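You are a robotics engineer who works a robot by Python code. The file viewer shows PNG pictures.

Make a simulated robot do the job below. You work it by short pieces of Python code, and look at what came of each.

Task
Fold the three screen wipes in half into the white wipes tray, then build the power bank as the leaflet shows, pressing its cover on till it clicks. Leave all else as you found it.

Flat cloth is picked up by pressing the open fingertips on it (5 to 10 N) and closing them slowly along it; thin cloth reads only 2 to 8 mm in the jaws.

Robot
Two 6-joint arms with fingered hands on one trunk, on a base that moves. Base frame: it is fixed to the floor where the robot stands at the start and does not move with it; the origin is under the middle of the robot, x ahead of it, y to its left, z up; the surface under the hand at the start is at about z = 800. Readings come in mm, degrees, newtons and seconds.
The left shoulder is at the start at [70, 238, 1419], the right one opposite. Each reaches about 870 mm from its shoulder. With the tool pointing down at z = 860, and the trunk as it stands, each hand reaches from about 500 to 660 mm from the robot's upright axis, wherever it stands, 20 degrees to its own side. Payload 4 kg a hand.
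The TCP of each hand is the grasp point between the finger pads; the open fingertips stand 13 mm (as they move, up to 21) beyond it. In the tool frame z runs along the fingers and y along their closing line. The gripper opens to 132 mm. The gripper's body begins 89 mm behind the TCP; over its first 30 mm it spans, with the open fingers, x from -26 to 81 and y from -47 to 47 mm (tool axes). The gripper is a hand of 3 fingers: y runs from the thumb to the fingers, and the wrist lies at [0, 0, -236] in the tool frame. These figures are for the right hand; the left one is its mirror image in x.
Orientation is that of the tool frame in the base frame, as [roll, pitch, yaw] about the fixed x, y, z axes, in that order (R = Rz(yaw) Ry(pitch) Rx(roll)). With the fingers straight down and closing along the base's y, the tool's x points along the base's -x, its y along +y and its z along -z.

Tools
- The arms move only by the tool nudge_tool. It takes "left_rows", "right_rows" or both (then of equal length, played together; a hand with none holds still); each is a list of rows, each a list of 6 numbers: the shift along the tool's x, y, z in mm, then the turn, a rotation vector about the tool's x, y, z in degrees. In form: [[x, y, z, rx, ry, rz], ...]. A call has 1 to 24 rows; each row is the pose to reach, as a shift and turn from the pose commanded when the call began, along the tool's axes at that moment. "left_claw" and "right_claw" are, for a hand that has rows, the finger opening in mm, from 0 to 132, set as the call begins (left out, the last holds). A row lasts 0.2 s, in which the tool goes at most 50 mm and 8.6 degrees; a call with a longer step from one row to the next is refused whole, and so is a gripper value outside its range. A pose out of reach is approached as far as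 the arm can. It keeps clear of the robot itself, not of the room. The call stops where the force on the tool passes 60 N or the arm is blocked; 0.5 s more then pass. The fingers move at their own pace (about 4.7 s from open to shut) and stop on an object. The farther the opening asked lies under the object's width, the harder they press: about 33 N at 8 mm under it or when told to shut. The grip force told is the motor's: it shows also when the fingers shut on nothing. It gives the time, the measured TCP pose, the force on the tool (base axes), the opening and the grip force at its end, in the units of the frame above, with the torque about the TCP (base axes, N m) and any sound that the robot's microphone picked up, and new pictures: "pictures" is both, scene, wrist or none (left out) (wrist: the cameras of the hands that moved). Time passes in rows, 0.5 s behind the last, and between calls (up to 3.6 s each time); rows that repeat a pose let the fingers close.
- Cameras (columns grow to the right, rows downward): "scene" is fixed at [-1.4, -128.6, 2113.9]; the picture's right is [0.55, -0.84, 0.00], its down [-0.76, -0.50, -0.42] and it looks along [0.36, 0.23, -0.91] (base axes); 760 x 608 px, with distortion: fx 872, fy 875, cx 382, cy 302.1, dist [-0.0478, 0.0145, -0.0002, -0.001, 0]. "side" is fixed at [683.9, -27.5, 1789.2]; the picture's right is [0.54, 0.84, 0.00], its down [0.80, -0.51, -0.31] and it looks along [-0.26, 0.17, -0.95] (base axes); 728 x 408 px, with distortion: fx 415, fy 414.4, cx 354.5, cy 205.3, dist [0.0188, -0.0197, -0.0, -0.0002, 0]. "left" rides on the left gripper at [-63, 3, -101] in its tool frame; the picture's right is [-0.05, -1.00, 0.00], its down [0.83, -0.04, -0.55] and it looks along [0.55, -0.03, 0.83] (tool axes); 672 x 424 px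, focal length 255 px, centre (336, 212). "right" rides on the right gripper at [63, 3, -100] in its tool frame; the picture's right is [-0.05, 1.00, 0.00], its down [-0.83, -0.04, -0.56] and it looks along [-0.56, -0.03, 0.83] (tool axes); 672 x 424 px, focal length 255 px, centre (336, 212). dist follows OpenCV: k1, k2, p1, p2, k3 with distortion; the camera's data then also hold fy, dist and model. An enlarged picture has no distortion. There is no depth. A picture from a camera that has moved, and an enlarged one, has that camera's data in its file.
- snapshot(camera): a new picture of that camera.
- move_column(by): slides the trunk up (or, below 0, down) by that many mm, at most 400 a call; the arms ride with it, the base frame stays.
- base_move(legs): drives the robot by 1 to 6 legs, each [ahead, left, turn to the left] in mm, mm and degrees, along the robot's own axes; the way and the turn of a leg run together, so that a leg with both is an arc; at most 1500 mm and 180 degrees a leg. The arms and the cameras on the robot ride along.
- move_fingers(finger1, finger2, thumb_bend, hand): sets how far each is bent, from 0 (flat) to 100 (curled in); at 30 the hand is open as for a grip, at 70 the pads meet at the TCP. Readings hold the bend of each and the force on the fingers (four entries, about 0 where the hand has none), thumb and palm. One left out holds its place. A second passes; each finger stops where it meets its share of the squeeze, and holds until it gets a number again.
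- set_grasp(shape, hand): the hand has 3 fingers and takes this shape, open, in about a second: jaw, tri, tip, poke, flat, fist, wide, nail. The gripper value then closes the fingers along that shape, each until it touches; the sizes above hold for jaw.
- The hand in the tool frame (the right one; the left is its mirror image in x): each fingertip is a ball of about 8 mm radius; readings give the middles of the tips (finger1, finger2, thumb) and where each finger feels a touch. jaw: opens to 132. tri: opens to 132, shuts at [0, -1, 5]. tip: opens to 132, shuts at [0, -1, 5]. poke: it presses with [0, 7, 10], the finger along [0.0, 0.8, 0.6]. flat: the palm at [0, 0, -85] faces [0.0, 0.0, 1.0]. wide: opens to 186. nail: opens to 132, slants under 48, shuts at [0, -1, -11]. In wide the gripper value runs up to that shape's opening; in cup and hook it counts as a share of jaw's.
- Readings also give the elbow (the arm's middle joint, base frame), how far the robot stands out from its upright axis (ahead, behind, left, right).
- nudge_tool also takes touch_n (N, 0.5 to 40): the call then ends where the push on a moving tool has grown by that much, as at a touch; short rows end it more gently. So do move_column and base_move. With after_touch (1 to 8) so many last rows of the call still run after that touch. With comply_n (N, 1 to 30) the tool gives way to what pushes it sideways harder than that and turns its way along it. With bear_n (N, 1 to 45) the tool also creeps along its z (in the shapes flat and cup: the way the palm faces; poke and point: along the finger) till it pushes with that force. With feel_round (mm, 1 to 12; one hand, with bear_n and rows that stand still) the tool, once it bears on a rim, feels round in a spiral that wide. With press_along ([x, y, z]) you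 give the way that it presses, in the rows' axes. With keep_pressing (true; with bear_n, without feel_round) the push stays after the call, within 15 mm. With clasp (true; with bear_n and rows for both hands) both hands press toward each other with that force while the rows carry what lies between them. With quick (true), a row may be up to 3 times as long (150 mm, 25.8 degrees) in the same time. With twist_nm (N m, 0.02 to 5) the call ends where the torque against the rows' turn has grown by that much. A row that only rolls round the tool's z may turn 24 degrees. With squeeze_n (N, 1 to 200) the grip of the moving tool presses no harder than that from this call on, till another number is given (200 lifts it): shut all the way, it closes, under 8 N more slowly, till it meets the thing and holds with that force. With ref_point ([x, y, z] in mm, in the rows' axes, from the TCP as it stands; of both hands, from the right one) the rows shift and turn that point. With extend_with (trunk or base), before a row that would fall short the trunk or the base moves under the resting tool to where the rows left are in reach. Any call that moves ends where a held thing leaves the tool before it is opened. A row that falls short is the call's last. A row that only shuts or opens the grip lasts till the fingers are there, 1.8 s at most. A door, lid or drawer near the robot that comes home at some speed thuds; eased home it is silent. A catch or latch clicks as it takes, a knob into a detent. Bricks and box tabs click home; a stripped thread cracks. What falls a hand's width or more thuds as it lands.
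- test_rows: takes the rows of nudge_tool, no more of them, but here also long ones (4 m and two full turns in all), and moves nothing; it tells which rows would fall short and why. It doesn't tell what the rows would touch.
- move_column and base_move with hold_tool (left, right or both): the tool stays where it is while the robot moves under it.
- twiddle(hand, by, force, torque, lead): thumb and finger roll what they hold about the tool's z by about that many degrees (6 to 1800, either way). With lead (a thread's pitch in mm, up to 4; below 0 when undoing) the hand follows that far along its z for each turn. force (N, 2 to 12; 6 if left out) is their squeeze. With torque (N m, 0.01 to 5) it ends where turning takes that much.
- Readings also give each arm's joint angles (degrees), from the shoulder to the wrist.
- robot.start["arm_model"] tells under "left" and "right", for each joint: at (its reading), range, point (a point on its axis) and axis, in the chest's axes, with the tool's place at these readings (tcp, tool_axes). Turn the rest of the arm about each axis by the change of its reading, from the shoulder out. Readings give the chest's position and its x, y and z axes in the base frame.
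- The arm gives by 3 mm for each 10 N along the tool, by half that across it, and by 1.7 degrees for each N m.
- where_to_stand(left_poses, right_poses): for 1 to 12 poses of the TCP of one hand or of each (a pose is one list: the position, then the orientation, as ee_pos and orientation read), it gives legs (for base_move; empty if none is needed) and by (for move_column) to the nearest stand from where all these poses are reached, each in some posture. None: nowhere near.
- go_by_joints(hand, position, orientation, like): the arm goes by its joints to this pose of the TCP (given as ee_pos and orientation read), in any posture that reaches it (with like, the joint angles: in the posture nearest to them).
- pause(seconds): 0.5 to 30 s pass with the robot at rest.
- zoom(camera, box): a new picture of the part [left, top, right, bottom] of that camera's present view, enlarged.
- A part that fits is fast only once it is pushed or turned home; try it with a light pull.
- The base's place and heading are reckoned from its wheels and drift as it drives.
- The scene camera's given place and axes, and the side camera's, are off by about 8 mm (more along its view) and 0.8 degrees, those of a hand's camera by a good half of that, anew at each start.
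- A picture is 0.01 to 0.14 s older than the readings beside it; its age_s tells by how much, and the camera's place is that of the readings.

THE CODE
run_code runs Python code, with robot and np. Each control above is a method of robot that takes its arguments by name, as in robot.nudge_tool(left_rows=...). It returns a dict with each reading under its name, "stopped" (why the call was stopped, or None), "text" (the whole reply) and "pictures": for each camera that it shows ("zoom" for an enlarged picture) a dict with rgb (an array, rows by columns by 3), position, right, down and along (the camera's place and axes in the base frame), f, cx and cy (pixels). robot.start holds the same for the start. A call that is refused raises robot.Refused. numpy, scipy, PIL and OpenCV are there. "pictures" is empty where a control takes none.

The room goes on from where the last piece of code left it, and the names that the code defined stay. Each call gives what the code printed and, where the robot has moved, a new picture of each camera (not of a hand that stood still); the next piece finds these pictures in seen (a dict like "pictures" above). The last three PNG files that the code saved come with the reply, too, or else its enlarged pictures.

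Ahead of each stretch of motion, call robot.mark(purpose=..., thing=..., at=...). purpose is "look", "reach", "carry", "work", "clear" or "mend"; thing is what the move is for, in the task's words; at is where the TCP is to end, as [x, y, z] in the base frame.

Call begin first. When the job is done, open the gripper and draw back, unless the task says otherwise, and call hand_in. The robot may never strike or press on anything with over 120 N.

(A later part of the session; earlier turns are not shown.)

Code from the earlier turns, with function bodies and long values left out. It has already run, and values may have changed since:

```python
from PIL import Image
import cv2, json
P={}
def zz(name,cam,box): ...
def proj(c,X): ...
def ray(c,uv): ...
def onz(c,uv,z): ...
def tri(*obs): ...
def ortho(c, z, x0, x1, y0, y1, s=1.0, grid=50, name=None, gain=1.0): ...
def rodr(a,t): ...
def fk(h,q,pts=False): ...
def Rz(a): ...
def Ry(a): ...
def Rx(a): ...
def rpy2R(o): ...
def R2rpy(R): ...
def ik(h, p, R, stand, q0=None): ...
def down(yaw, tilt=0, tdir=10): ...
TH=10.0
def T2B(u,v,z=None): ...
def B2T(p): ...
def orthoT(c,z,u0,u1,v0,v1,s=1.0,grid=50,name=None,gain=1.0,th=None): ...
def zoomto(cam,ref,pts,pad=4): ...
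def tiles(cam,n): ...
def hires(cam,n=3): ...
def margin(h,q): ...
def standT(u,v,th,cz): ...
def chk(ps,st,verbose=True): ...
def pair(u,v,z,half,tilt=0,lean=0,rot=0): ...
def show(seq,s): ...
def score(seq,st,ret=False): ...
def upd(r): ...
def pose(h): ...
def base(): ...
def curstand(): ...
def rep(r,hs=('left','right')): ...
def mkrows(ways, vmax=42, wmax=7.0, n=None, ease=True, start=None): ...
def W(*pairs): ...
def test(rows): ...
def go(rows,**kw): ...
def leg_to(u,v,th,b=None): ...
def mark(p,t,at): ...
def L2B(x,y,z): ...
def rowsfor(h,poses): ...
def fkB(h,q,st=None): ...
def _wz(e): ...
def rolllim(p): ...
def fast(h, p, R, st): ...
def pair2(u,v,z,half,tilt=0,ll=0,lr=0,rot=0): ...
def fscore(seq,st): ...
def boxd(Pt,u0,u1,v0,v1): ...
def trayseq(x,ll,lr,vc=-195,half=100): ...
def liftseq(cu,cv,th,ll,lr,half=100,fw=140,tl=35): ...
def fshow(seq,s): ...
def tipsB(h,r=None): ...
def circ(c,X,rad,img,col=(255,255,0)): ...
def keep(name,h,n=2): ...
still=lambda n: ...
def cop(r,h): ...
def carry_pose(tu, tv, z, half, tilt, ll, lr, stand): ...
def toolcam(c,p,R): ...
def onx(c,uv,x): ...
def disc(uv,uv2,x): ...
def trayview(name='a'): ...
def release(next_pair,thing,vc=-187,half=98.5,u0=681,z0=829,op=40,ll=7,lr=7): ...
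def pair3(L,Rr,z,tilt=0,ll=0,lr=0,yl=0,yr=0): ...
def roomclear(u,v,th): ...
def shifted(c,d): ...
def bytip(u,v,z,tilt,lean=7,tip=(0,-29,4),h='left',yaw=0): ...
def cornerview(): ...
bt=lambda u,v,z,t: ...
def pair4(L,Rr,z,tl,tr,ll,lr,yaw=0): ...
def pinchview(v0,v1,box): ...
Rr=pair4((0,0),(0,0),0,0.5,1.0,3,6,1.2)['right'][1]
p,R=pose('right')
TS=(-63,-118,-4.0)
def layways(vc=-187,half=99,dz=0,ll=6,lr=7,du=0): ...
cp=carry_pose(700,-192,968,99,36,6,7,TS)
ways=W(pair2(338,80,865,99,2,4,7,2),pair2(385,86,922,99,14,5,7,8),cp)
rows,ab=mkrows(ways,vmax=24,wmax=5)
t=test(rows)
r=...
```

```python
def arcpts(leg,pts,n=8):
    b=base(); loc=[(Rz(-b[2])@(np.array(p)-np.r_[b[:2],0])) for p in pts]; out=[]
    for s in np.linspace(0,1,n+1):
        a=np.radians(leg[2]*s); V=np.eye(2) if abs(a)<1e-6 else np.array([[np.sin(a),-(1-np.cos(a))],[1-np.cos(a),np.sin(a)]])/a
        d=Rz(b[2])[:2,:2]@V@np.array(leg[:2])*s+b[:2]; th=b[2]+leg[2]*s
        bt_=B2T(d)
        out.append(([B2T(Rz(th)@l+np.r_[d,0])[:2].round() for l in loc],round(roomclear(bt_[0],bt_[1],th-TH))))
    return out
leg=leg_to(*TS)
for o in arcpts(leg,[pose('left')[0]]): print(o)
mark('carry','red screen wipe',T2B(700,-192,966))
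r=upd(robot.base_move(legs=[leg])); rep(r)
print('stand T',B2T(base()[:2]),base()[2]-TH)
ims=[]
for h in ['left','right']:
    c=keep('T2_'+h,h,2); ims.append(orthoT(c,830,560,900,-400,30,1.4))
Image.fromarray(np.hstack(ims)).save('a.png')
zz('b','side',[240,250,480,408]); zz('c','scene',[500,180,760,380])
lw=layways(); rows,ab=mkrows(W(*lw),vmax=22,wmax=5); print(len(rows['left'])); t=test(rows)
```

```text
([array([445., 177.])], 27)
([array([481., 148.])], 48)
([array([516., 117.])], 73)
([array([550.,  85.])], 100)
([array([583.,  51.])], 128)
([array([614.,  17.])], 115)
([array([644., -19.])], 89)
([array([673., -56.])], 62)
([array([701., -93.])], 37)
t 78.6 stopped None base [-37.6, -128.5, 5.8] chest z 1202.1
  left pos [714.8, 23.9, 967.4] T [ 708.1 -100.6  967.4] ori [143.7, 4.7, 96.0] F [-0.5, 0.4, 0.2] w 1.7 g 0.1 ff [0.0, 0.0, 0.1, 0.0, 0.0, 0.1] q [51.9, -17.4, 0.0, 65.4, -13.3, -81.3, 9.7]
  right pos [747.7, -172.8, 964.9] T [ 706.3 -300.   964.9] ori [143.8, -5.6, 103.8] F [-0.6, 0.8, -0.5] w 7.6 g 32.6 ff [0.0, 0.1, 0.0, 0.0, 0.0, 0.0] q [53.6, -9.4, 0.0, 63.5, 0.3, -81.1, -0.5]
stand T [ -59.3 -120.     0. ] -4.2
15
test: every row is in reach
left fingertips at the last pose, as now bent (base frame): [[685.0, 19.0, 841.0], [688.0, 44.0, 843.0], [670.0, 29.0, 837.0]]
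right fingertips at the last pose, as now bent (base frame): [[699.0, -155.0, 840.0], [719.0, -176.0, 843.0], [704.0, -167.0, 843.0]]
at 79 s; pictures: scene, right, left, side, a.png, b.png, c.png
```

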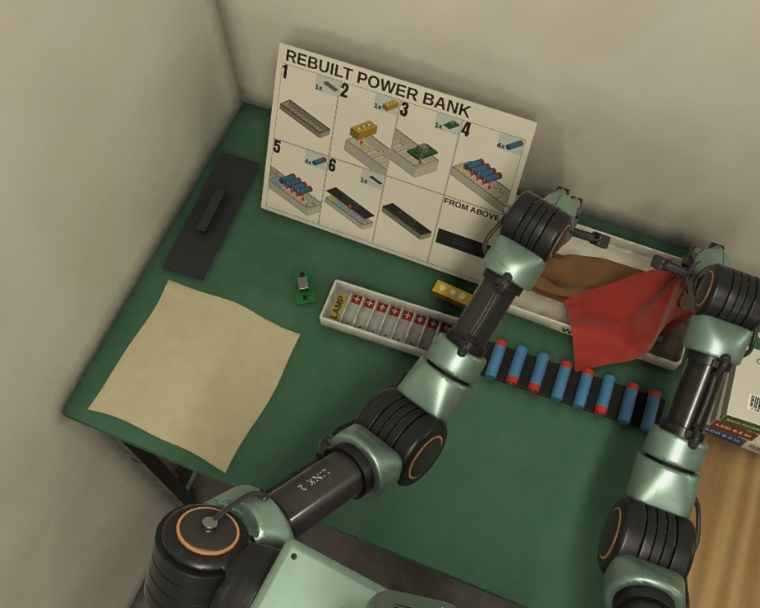

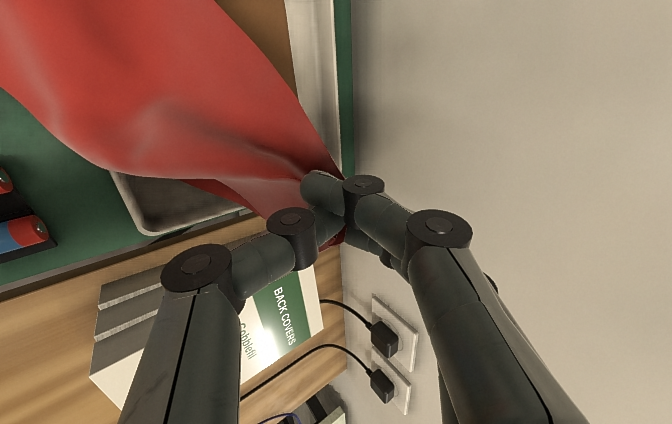

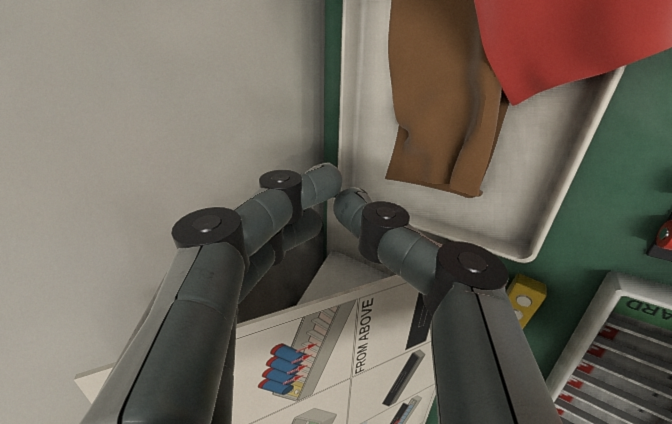

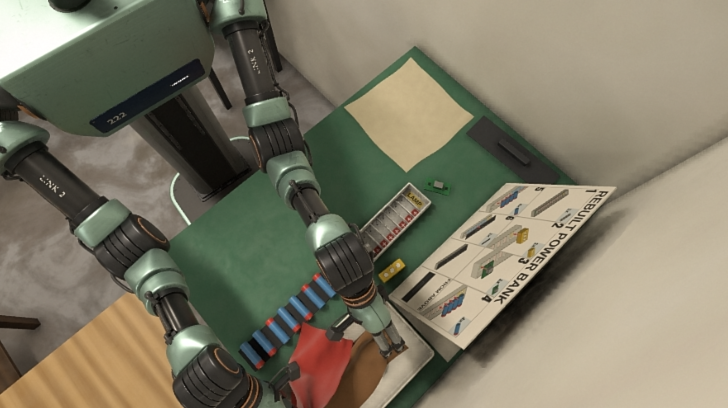

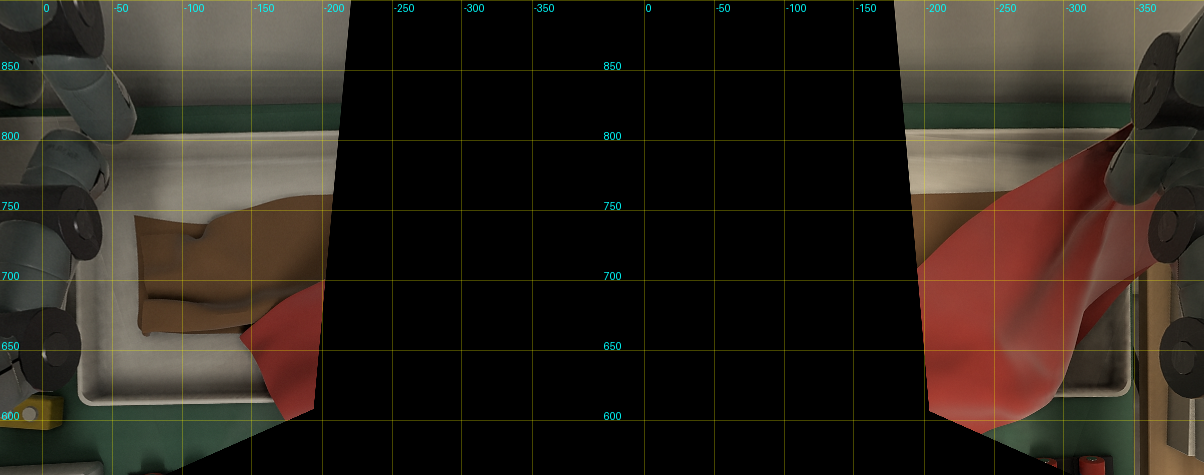

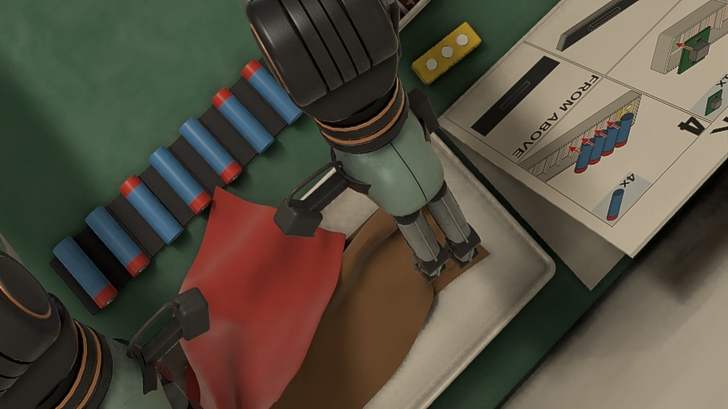

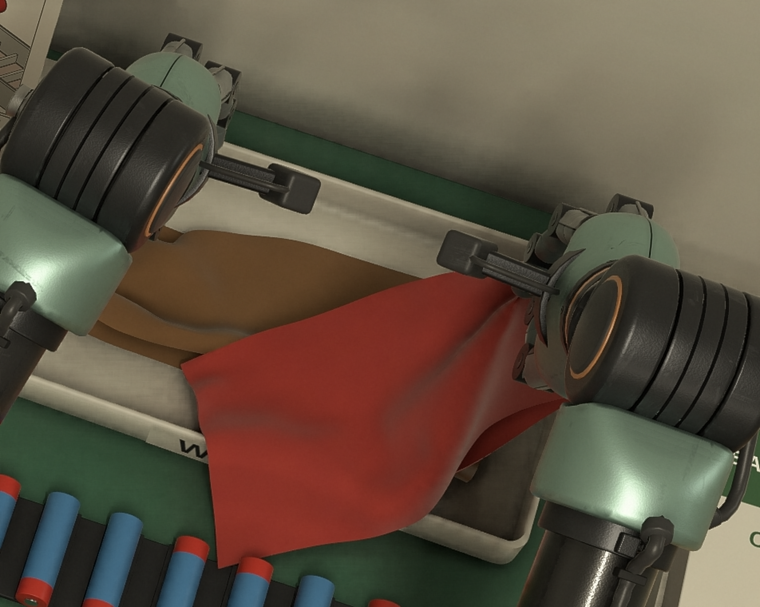

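```python
def hp(h,u,v,z,tilt=0,lean=0,yaw=0):
    s=1 if h=='left' else -1
    return (T2B(u,v,z),Rz(TH+yaw)@Ry(-tilt)@Rx(-s*lean)@down(0))
st=curstand()
for u in [580,610,640]:
  for v in [-260,-300]:
    print(u,v,'R',[np.array(fast('right',*hp('right',u,v,1105,t,5),st))[[0,1,3,4]] for t in (36,46)],'L',[np.array(fast('left',*hp('left',u,v+35,905,t,65),st))[[0,1,3,4]] for t in (0,)],np.array(fast('left',*hp('left',u,v+35,905,0,65,20),st))[[0,1,3,4]])
```

```text
580 -260 R [array([ 51.6, -21.4, 112.8,  -3. ]), array([ 43.9, -25. , 103.5,  -8.7])] L [array([45. , -8.8, 83.8,  5.4])] [ 29.1 -13.8  73.4  -1.8]
580 -300 R [array([ 52.1, -14. , 114.8,  -0.4]), array([ 44.7, -16.2, 106.2,   0.4])] L [array([ 47.5, -12.6,  79.8,   3.8])] [ 30.6 -18.5  70.4  -6.1]
610 -260 R [array([ 55.2, -19. , 108.7,   0. ]), array([ 47.5, -22. , 100.1,  -4.6])] L [array([55.5, -7.7, 79.3,  0.8])] [ 35.2 -12.1  70.3   1.7]
610 -300 R [array([ 55.4, -12.6, 110.2,   1.9]), array([ 48. , -14.4, 102.2,   3.1])] L [array([ 62. , -11.1,  73. ,  -0.7])] [ 37.  -16.4  66.9  -2.1]
640 -260 R [array([ 59.2, -17. , 104. ,   2.8]), array([ 51.2, -19.5,  96.3,  -1.2])] L [array([66.7, -7.1, 74.8, -3.9])] [ 42.2 -10.6  66.9   5.2]
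640 -300 R [array([ 59.1, -11.4, 105.3,   4.3]), array([ 51.5, -12.9,  97.9,   5.5])] L [array([ 66.7, -10.7,  71.6,  -5.3])] [ 44.6 -14.5  62.9   2. ]
at 79 s; pictures: none, as the robot has not moved
```

```python
wr=[hp('right',675,-280,1030,42,6),hp('right',618,-285,1108,44,5)]
wl=[hp('left',665,-100,950,22,28,3),hp('left',605,-125,920,0,60,6)]
rows,ab=mkrows({'left':wl,'right':wr},vmax=22,wmax=6); print(len(rows['left'])); t=test(rows)
if 'every row' in t['text']:
    mark('mend','red screen wipe',wr[-1][0])
    r=go(rows,left_claw=60,squeeze_n=200)
    zz('a','side',[220,250,420,408]); zz('b','scene',[520,220,760,420])
```

```text
12
test: every row is in reach
left fingertips at the last pose, as now bent (base frame): [[626.0, -27.0, 927.0], [631.0, -12.0, 907.0], [612.0, -22.0, 918.0]]
right fingertips at the last pose, as now bent (base frame): [[649.0, -162.0, 1101.0], [666.0, -184.0, 1111.0], [653.0, -174.0, 1106.0]]
t 81.5 stopped None base [-37.5, -128.5, 5.8] chest z 1202.2
  left pos [617.3, -17.4, 920.0] T [ 604.9 -124.3  920. ] ori [179.8, 59.8, 105.6] F [-0.4, -0.4, 1.0] w 59.7 g 0.1 ff [0.0, 0.0, 0.0, 0.0, 0.0, 0.1] q [42.6, 1.2, 0.0, 62.8, 59.4, -89.6, 17.8]
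  right pos [658.0, -172.5, 1108.3] T [ 618.  -284.1 1108.3] ori [136.0, -3.6, 103.5] F [-0.6, 1.2, -0.6] w 7.6 g 33.1 ff [0.0, 0.0, 0.1, 0.1, 0.1, 0.0] q [50.4, -17.5, 0.0, 97.0, -9.7, -103.5, -3.4]
  | left joints allow a turn about the tool's z of: [190.0, -150.0]
  | right joints allow a turn about the tool's z of: [170.0, -170.0]
at 82 s; pictures: scene, right, left, side, a.png, b.png
```

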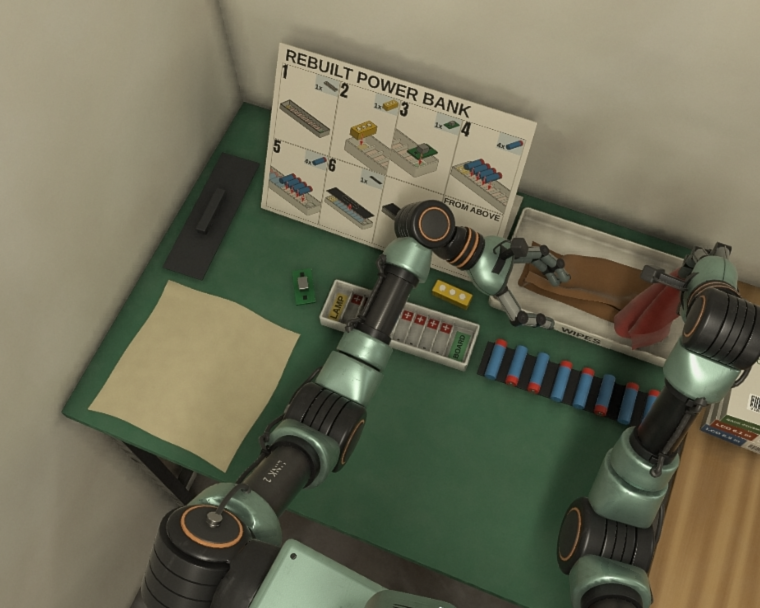

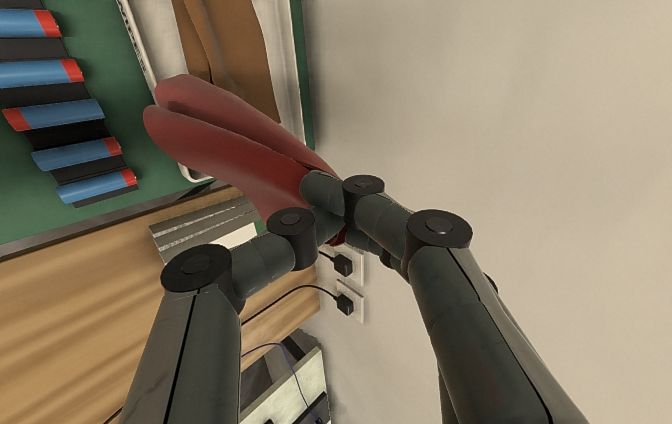

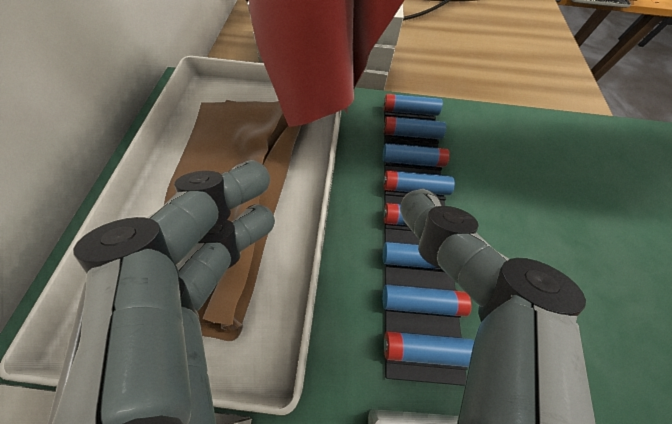

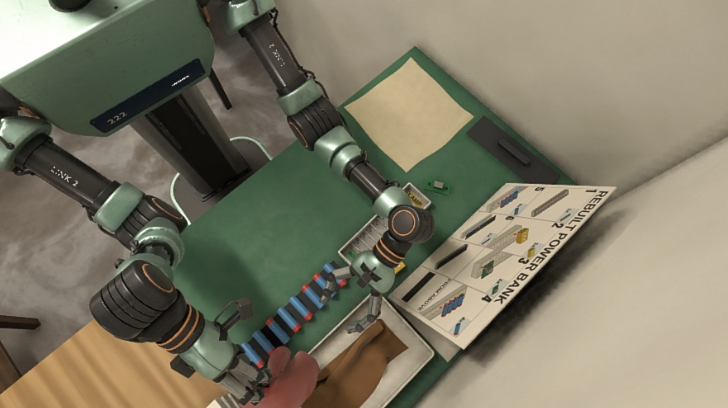

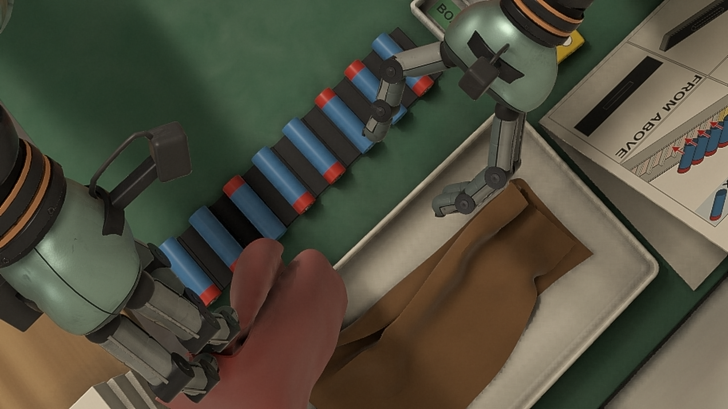

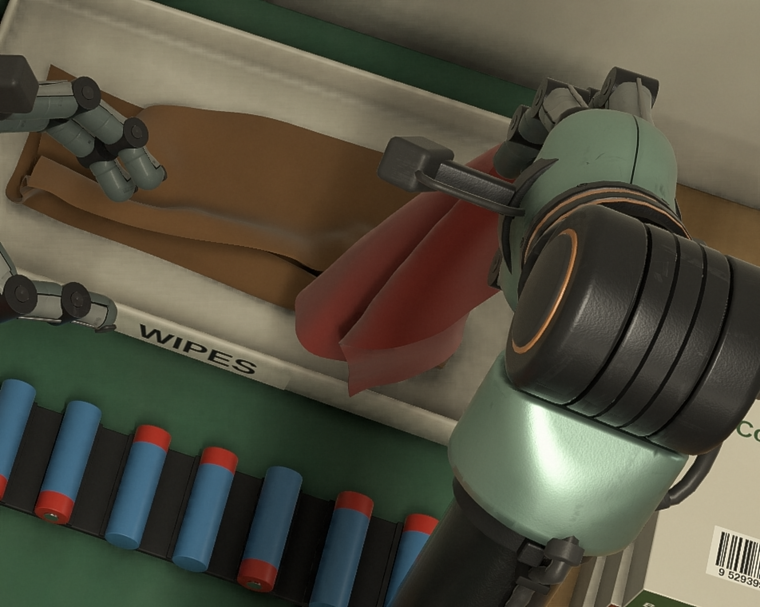

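```python
def br(z,g=1.6): return np.clip((z['rgb']/255.)**0.75*g*255,0,255).astype(np.uint8)
P['zl']=robot.zoom(camera='left',box=[225,0,440,140])['pictures']['zoom']; Image.fromarray(br(P['zl'])).save('a.png')
P['zr']=robot.zoom(camera='right',box=[120,60,400,260])['pictures']['zoom']; Image.fromarray(br(P['zr'])).save('b.png')
P['zs']=robot.zoom(camera='scene',box=[600,255,715,360])['pictures']['zoom']; Image.fromarray(br(P['zs'])).save('c.png')
P['zd']=robot.zoom(camera='side',box=[235,330,345,408])['pictures']['zoom']
```

```text
at 85 s; pictures: a.png, b.png, c.png
```

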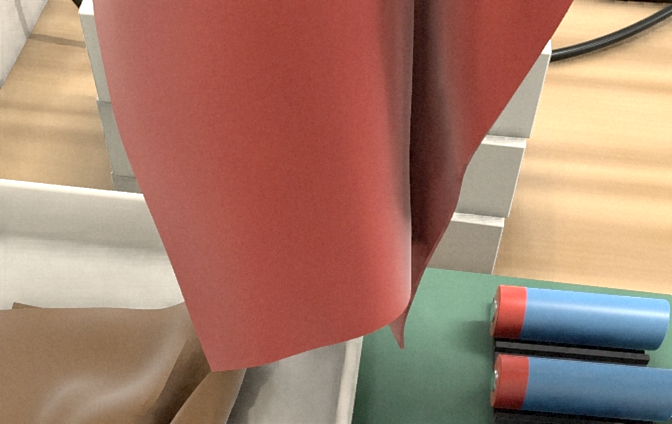

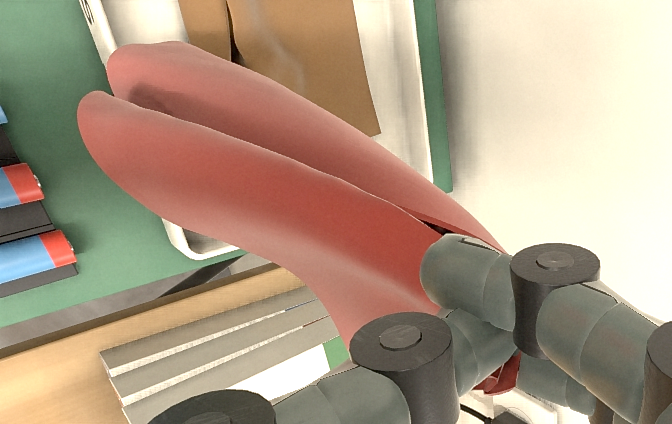

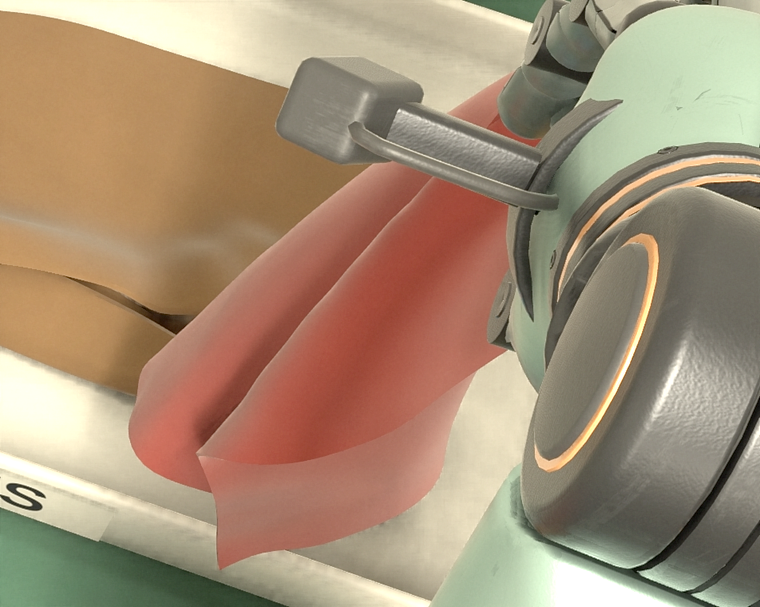

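```python
zl,zr,zs,zd=P['zl'],P['zr'],P['zs'],P['zd']
dS=T2B(9,13,0); zs2=shifted(zs,dS); zd2=shifted(zd,T2B(-1,6,0))
for n,ob in [('C0',[(zl,(403,349)),(zs2,(220,568))]),('T1 r+s',[(zr,(95,92)),(zs2,(200,455))]),('T1 l+s',[(zl,(465,165)),(zs2,(200,455))]),
  ('C1 l+s',[(zl,(212,372)),(zs2,(140,370))]),('C1 l+r',[(zl,(212,372)),(zr,(175,42))]),('far lobe near side l+r',[(zl,(408,305)),(zr,(108,65))]),('far lobe l+s',[(zl,(408,305)),(zs2,(165,478))])]:
    X,e=tri(*ob); print(n,B2T(X),np.array(e))
def epi(src,uv,dst,img,zr_=(830,1000),col=(0,255,0)):
    pts=np.array([onz(src,uv,z) for z in np.linspace(*zr_,18)]); u=proj(dst,pts)
    for i,q in enumerate(u): cv2.circle(img,(int(q[0]),int(q[1])),3 if i%5==0 else 1,col,-1)
imd=br(zd); ims_=br(zs); imr=br(zr)
for uv,col in [((403,349),(0,255,0)),((212,372),(0,0,255)),((408,305),(255,255,0)),((465,165),(0,255,255))]:
    epi(zl,uv,zd2,imd,col=col); epi(zl,uv,zs2,ims_,col=col); epi(zl,uv,zr,imr,col=col)
Image.fromarray(imd).save('a.png'); Image.fromarray(ims_).save('b.png'); Image.fromarray(imr).save('c.png')
```

```text
C0 [ 603.7 -271.1  841.1] [2.9 2.9]
T1 r+s [ 585.6 -244.6  941.7] [1.9 1.9]
T1 l+s [ 595.2 -248.4  917.1] [2.5 2.5]
C1 l+s [ 653.4 -235.3  851.9] [3.7 3.7]
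C1 l+r [ 647.  -228.4  859.8] [7.3 7.3]
far lobe near side l+r [ 602.4 -235.8  886.1] [0.6 0.6]
far lobe l+s [ 604.  -245.7  879.7] [2.8 2.8]
at 85 s; pictures: a.png, b.png, c.png
```

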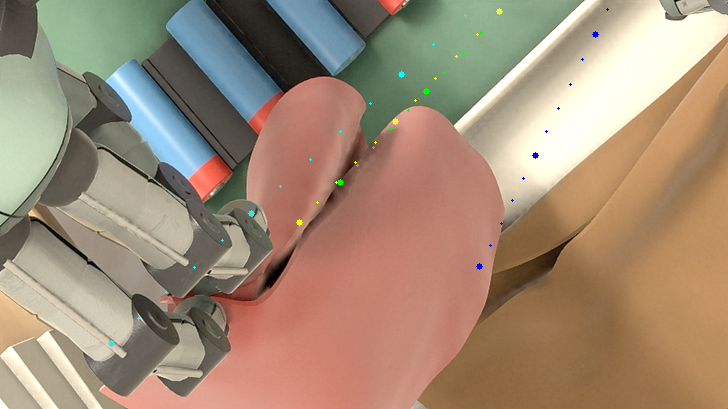

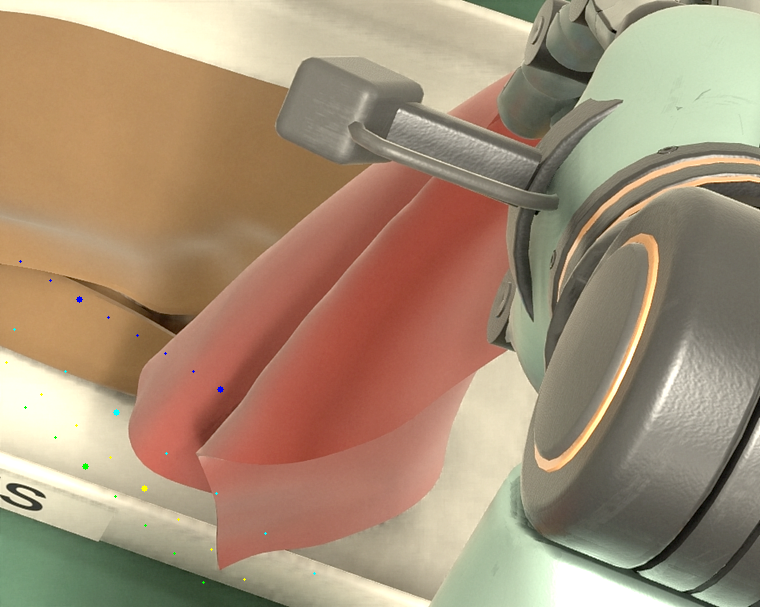

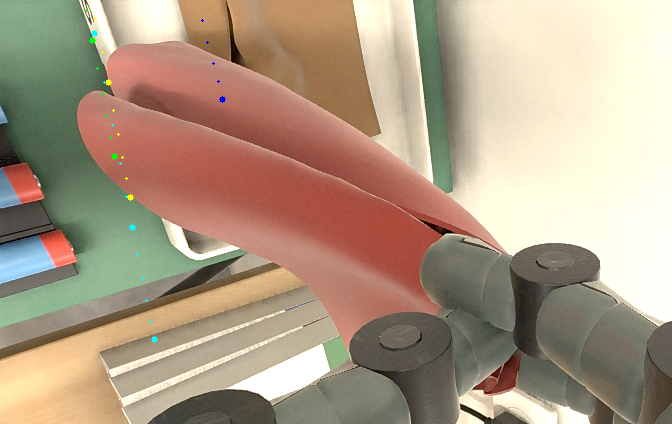

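```python
p,R=pose('right')
wr=[(T2B(610,-268,1140),Rz(45)@R),(T2B(595,-245,1160),Rz(90)@R)]
wl=[hp('left',575,-115,928,0,68,3),hp('left',545,-115,935,0,76,0)]
for h,w in [('left',wl),('right',wr)]: print([np.array(fast(h,p_,R_,curstand())) for p_,R_ in w])
print('left grasp',np.array(fast('left',*hp('left',540,-232,935,0,76,0),curstand())))
rows,ab=mkrows({'left':wl,'right':wr},vmax=22,wmax=6.5); print(len(rows['left'])); t=test(rows)
def hangview():
    P['zl']=robot.zoom(camera='left',box=[180,0,500,200])['pictures']['zoom']; Image.fromarray(br(P['zl'],1.4)).save('a.png')
if 'every row' in t['text']:
    mark('mend','red screen wipe',wr[-1][0])
    r=go(rows,left_claw=44)
    hangview()
    P['zs']=robot.zoom(camera='scene',box=[540,240,720,420])['pictures']['zoom']; Image.fromarray(br(P['zs'],1.3)).save('b.png')
```

```text
[array([38.3,  3.6, 65.2, 90. , 10.8]), array([33.6,  4.9, 68.5, 90.7, 11.6])]
[array([ 62.4,  -0.2,  78.8, 108.7,   2.6]), array([ 93.5,   0.1,  15.8, 111.7,  -0.9])]
left grasp [34.9 -9.4 65.8 85.   4.3]
16
test: every row is in reach
left fingertips at the last pose, as now bent (base frame): [[596.0, -20.0, 945.0], [595.0, -14.0, 922.0], [519.0, -30.0, 934.0]]
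right fingertips at the last pose, as now bent (base frame): [[617.0, -147.0, 1153.0], [639.0, -130.0, 1163.0], [629.0, -144.0, 1157.0]]
t 89.0 stopped None base [-37.5, -128.5, 5.8] chest z 1202.2
  left pos [557.2, -18.7, 934.8] T [ 545.5 -115.2  934.8] ori [-178.9, 76.2, 101.2] F [-0.2, -0.7, 1.3] w 44.2 g 0.0 ff [0.0, 0.0, 0.0, 0.1, 0.0, 0.0] q [32.4, 5.5, 0.0, 71.1, 80.7, -90.7, 13.8]
  right pos [629.6, -138.2, 1159.7] T [ 596.  -245.4 1159.7] ori [136.4, -3.4, -166.7] F [-0.5, 1.9, -0.3] w 7.3 g 32.9 ff [0.0, 0.0, 0.0, 0.0, 0.0, 0.0] q [88.0, -0.3, 0.0, 28.0, 48.9, -115.7, -73.6]
  | left joints allow a turn about the tool's z of: [180.0, -150.0]
  | right joints allow a turn about the tool's z of: [240.0, -90.0]
at 89 s; pictures: scene, right, left, side, a.png, b.png
```

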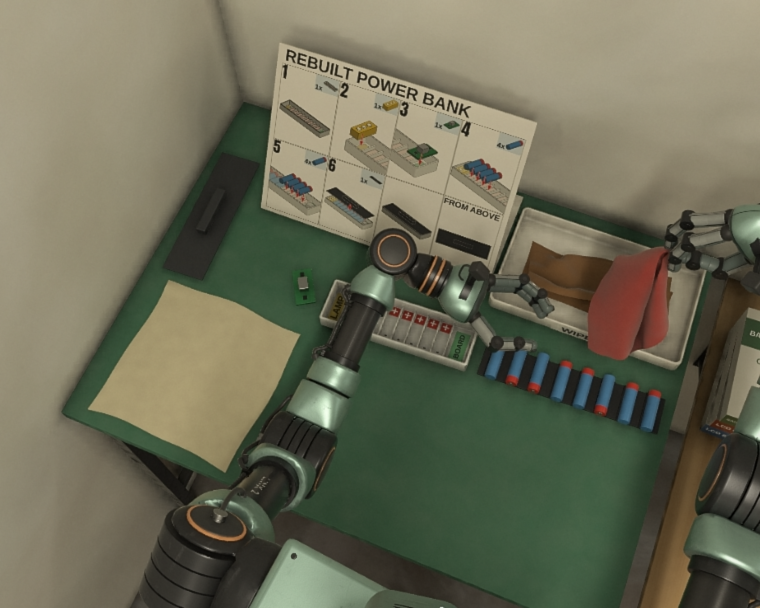

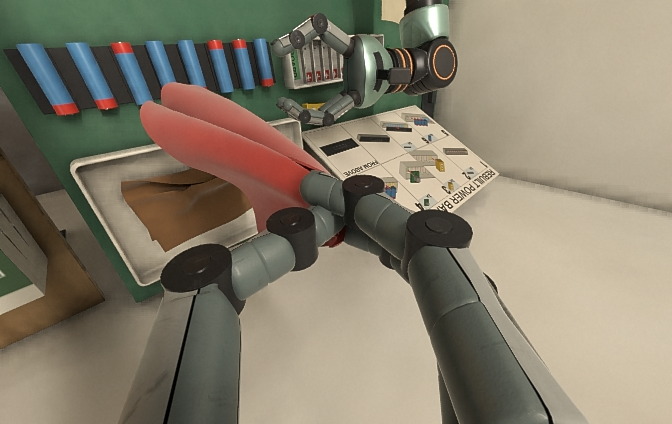

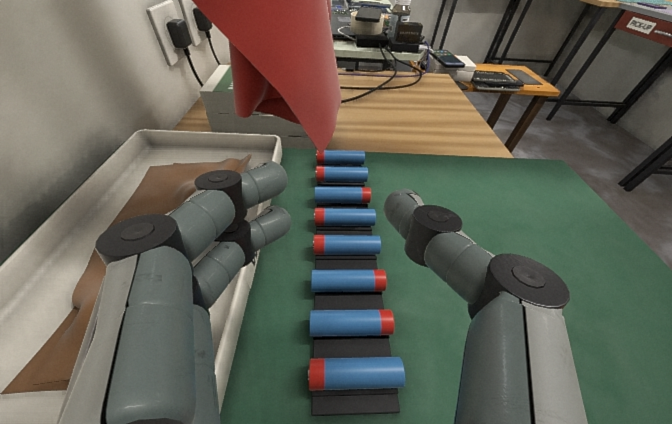

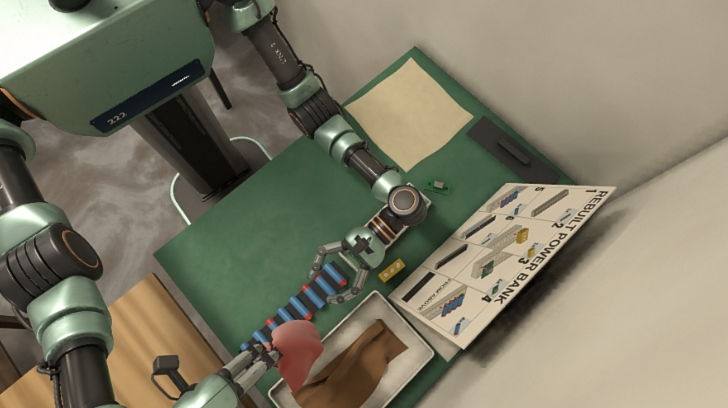

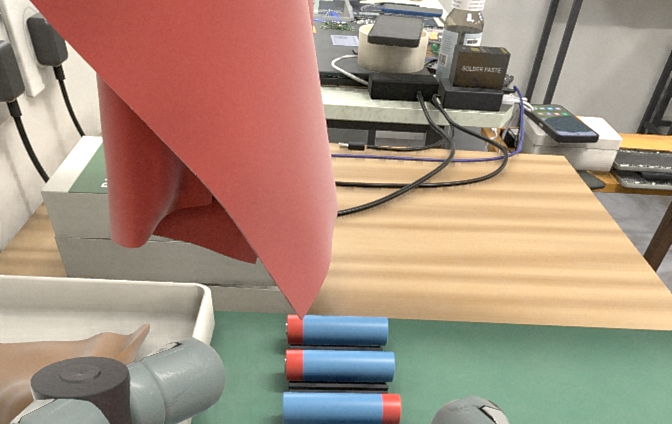

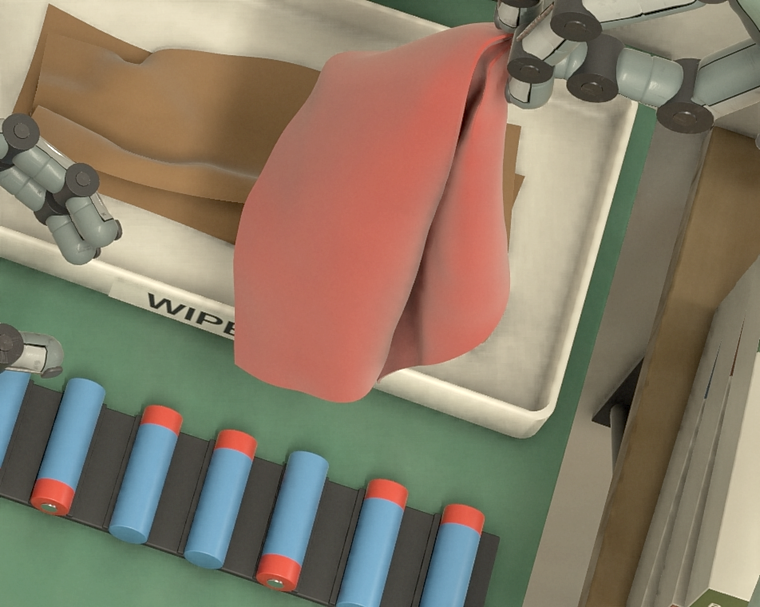

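```python
zl,zs=P['zl'],P['zs']; zs2=shifted(zs,dS)
zd=robot.zoom(camera='side',box=[235,300,345,400])['pictures']['zoom']; zd2=shifted(zd,T2B(-1,6,0))
C1,e=tri((zl,(303,318)),(zs2,(236,364))); print('C1',B2T(C1),e)
def curve3d(srcpts,src,dstpts,dst):
    dp=np.array(dstpts,float); t=np.linspace(0,len(dp)-1,300); dd=np.c_[np.interp(t,range(len(dp)),dp[:,0]),np.interp(t,range(len(dp)),dp[:,1])]
    out=[]
    for s in srcpts:
        best=min((tri((src,s),(dst,tuple(q))) for q in dd),key=lambda a:a[1][0]); out.append(best[0]); print(s,B2T(best[0]),round(best[1][0],1))
    return out
E1=curve3d([(270,270),(215,200),(130,105)],zl,[(236,364),(234,260),(243,205),(275,145),(310,95),(328,58)],zs2)
E2=curve3d([(318,292),(330,260),(337,215)],zl,[(236,364),(265,385),(310,398),(345,402),(372,392)],zs2)
imd=br(zd,1.3)
for X in [C1]+E1+E2: q=proj(zd2,X[None])[0]; cv2.circle(imd,(int(q[0]),int(q[1])),3,(0,255,0),-1)
Image.fromarray(imd).save('a.png')
```

```text
C1 [ 556.  -202.9  905.7] [2.017852282260289, 2.017852282260045]
(270, 270) [ 565.3 -196.1  927.1] 0.1
(215, 200) [ 579.2 -185.1  954.1] 0.0
(130, 105) [ 596.1 -178.7  978.3] 0.1
(318, 292) [ 550.7 -217.4  907.8] 1.8
(330, 260) [ 545.7 -216.7  921.2] 0.6
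(337, 215) [ 543.4 -232.3  930.6] 0.0
at 90 s; pictures: a.png
```

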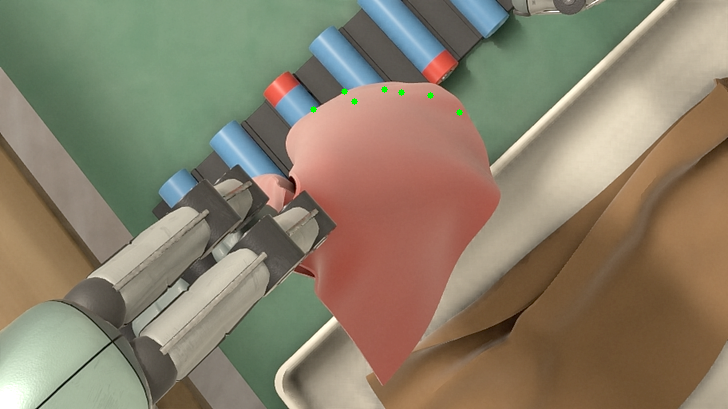

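```python
wl=[hp('left',566,-165,931,0,81,-5),hp('left',560,-205,930,0,82,-6)]
print([np.array(fast('left',p_,R_,curstand())) for p_,R_ in wl])
rows,ab=mkrows({'left':wl},vmax=20); print(len(rows['left'])); t=test(rows)
if 'every row' in t['text']:
    mark('mend','red screen wipe',wl[-1][0]); r=go(rows)
    z=robot.zoom(camera='left',box=[210,90,470,270])['pictures']['zoom']; Image.fromarray(br(z,1.3)).save('a.png')
    z=robot.zoom(camera='scene',box=[540,280,660,380])['pictures']['zoom']; Image.fromarray(br(z,1.3)).save('b.png')
```

```text
[array([44.2, -0.4, 46.2, 90.6,  4.1]), array([45.2, -4.4, 43.5, 88.4,  3.3])]
6
test: every row is in reach
left fingertips at the last pose, as now bent (base frame): [[617.0, -109.0, 942.0], [617.0, -106.0, 918.0], [556.0, -111.0, 930.0]]
t 92.1 stopped None base [-37.5, -128.5, 5.8] chest z 1202.2
  left pos [587.5, -105.6, 930.2] T [ 560.2 -206.   930.2] ori [178.3, 82.0, 92.4] F [-0.4, -0.8, 1.2] w 44.2 g 0.1 ff [0.0, 0.1, 0.1, 0.0, 0.0, 0.0] q [42.9, -4.3, 0.0, 48.4, 78.8, -88.9, 1.0]
  | left joints allow a turn about the tool's z of: [170.0, -170.0]
at 92 s; pictures: scene, left, side, a.png, b.png
```

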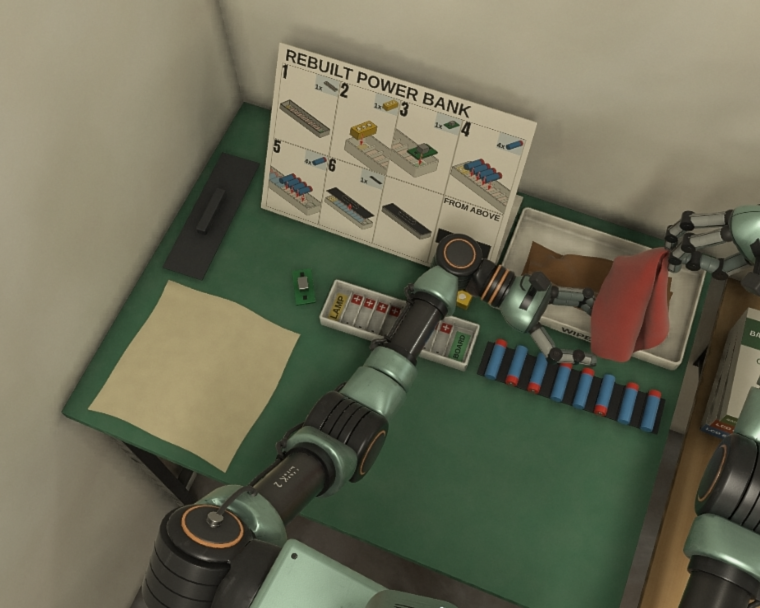

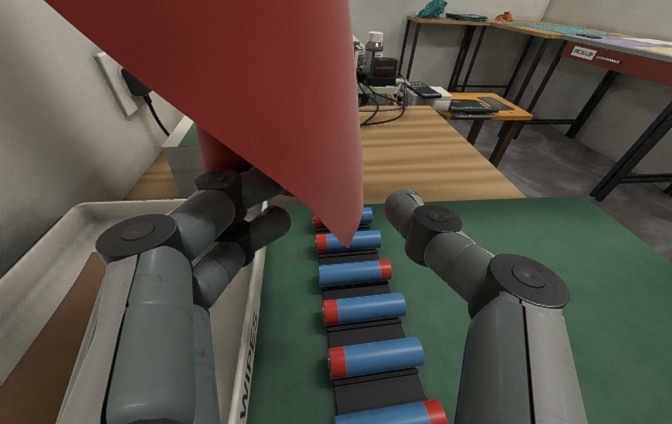

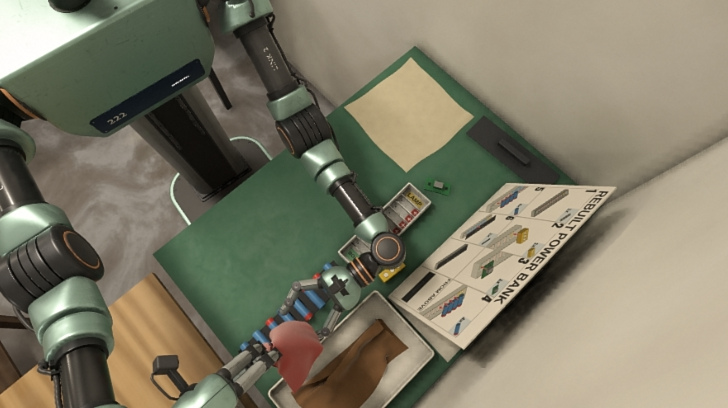

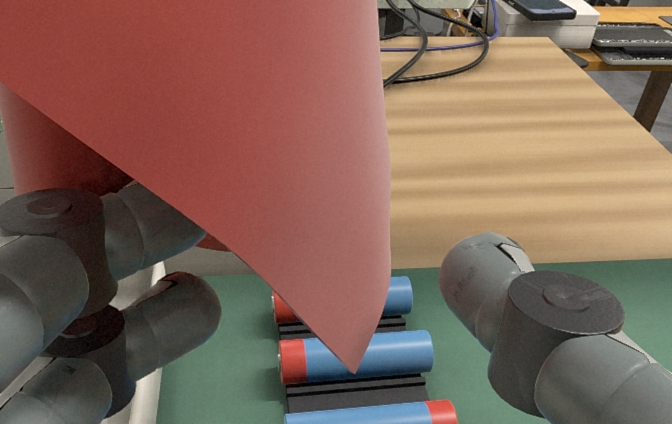

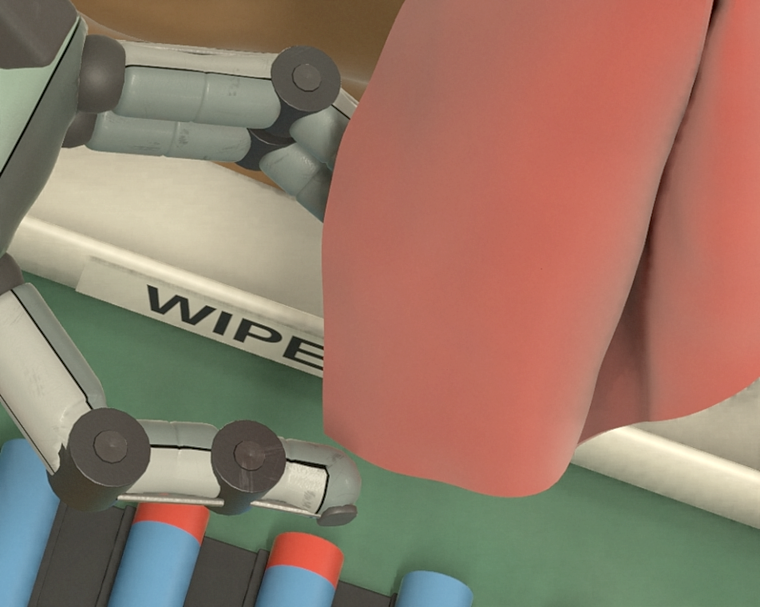

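```python
print(B2T(tri((zl,(303,318)),(seen['left'],(348,246)))[0]))
r=go({'left':still(2)},left_claw=0); print(r['left_fingertips'])
z=robot.zoom(camera='left',box=[230,100,450,270])['pictures']['zoom']; Image.fromarray(br(z,1.3)).save('a.png')
z=robot.zoom(camera='scene',box=[540,280,660,380])['pictures']['zoom']; Image.fromarray(br(z,1.3)).save('b.png')
```

```text
[ 553.6 -202.   905.5]
t 95.1 stopped None base [-37.5, -128.5, 5.8] chest z 1202.2
  left pos [587.4, -105.3, 930.1] T [ 560.2 -205.7  930.1] ori [178.3, 82.0, 92.4] F [-0.2, -0.8, 1.3] w 0.0 g 33.2 ff [0.0, 0.0, 0.0, 0.0, 0.0, 0.1] q [42.9, -4.2, 0.0, 48.4, 78.8, -88.9, 1.0]
  | left joints allow a turn about the tool's z of: [170.0, -170.0]
[[-12.0, 1.3, 4.8], [11.8, 5.7, 6.2], [-1.0, -4.6, 4.9]]
at 95 s; pictures: scene, left, side, a.png, b.png
```

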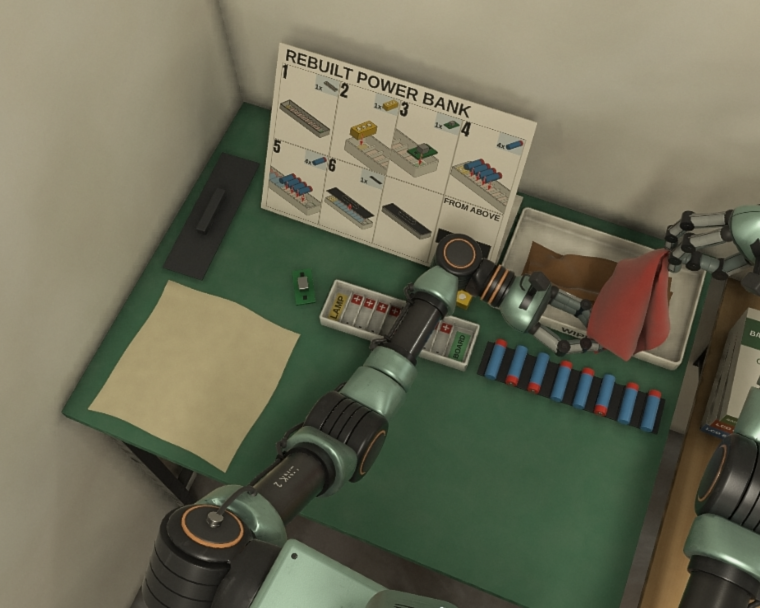

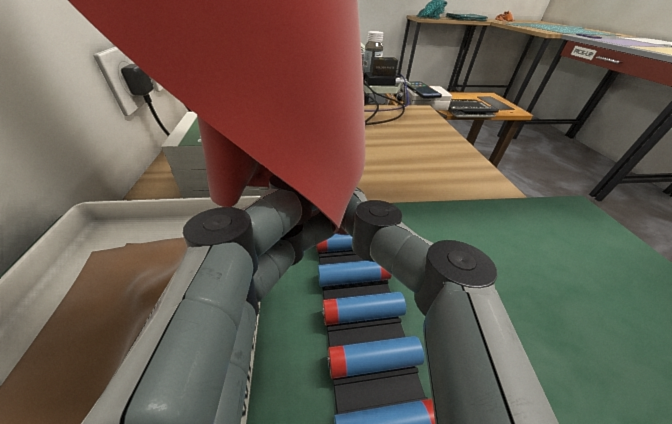

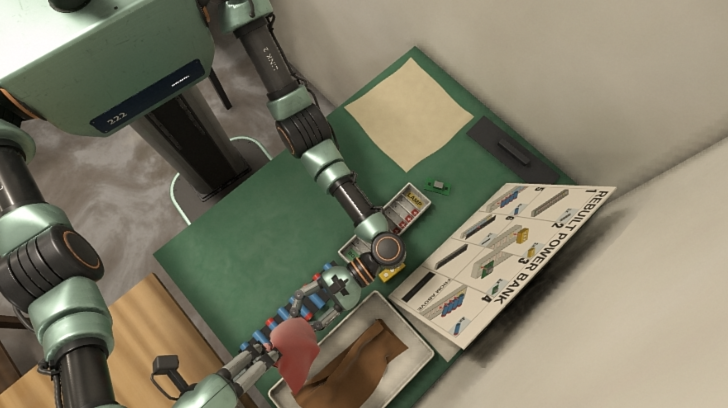

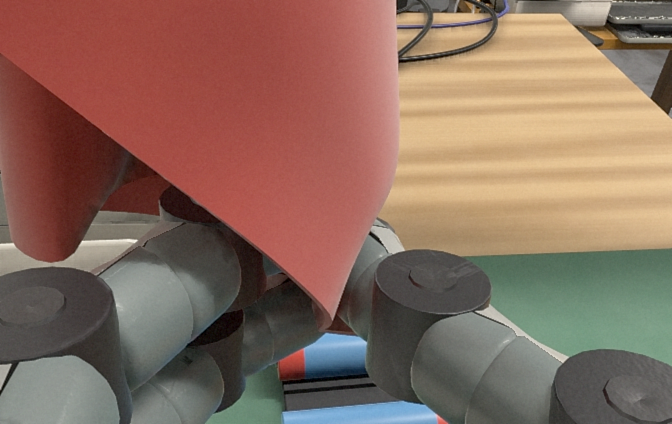

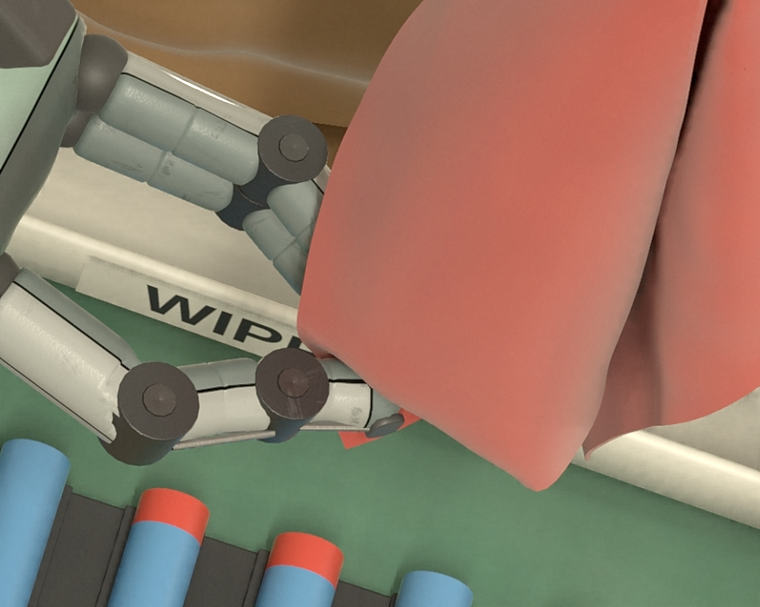

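```python
p,R=pose('right'); R0=Rz(-90)@R
wr=[(T2B(598,-258,1155),Rz(70)@R0),(T2B(600,-285,1140),Rz(45)@R0),(T2B(600,-305,1120),Rz(25)@R0)]
wl=[hp('left',575,-145,1000,8,68,-4),hp('left',592,-105,1100,25,48,-2),hp('left',600,-110,1192,42,28,0)]
for h,w in [('left',wl),('right',wr)]: print([np.array(fast(h,p_,R_,curstand())) for p_,R_ in w])
rows,ab=mkrows({'left':wl,'right':wr},vmax=26,wmax=6.5); print(len(rows['left']),np.array([np.linalg.norm(a[0]-b[0]) for a,b in zip(ab['left'],ab['right'])])); t=test(rows)
if 'every row' in t['text']:
    mark('mend','red screen wipe',wl[-1][0]); r=go(rows); print(r['left_fingertips'])
    z=robot.zoom(camera='scene',box=[500,170,760,400])['pictures']['zoom']; Image.fromarray(br(z,1.3)).save('b.png')
```

```text
[array([45.1,  0.3, 66.6, 95.1,  9.5]), array([ 52.1,  -0.4,  85.5, 103.8,   5.1]), array([ 59.6, -14.6,  95.9, 110.4,   1.8])]
[array([ 73.1,   1.6,  58.2, 114.1,  -0. ]), array([ 61.4,   2.2,  81.4, 110.3,   1.8]), array([ 54. ,  -0.7,  93.8, 108.4,   2.8])]
14 [228.2 216.3 205.4 195.5 187.7 183.6 182.9 184.2 184.4 186.  190.5 197.6 204.5 207.9]
test: right hand would fall short: row 2, 3, 4, 5 (row 2: joint 5 at its end (1 is at the shoulder); short by 4.0 mm and 7.0 degrees; another posture of the arm reaches the last pose; with extend_with the robot looks for a place from which the rows are in reach)
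left fingertips at the last pose, as now bent (base frame): [[612.0, -17.0, 1194.0], [620.0, 6.0, 1188.0], [609.0, -6.0, 1186.0]]
right fingertips at the last pose, as now bent (base frame): [[630.0, -190.0, 1114.0], [655.0, -202.0, 1123.0], [639.0, -199.0, 1118.0]]
at 99 s; pictures: scene, side
```

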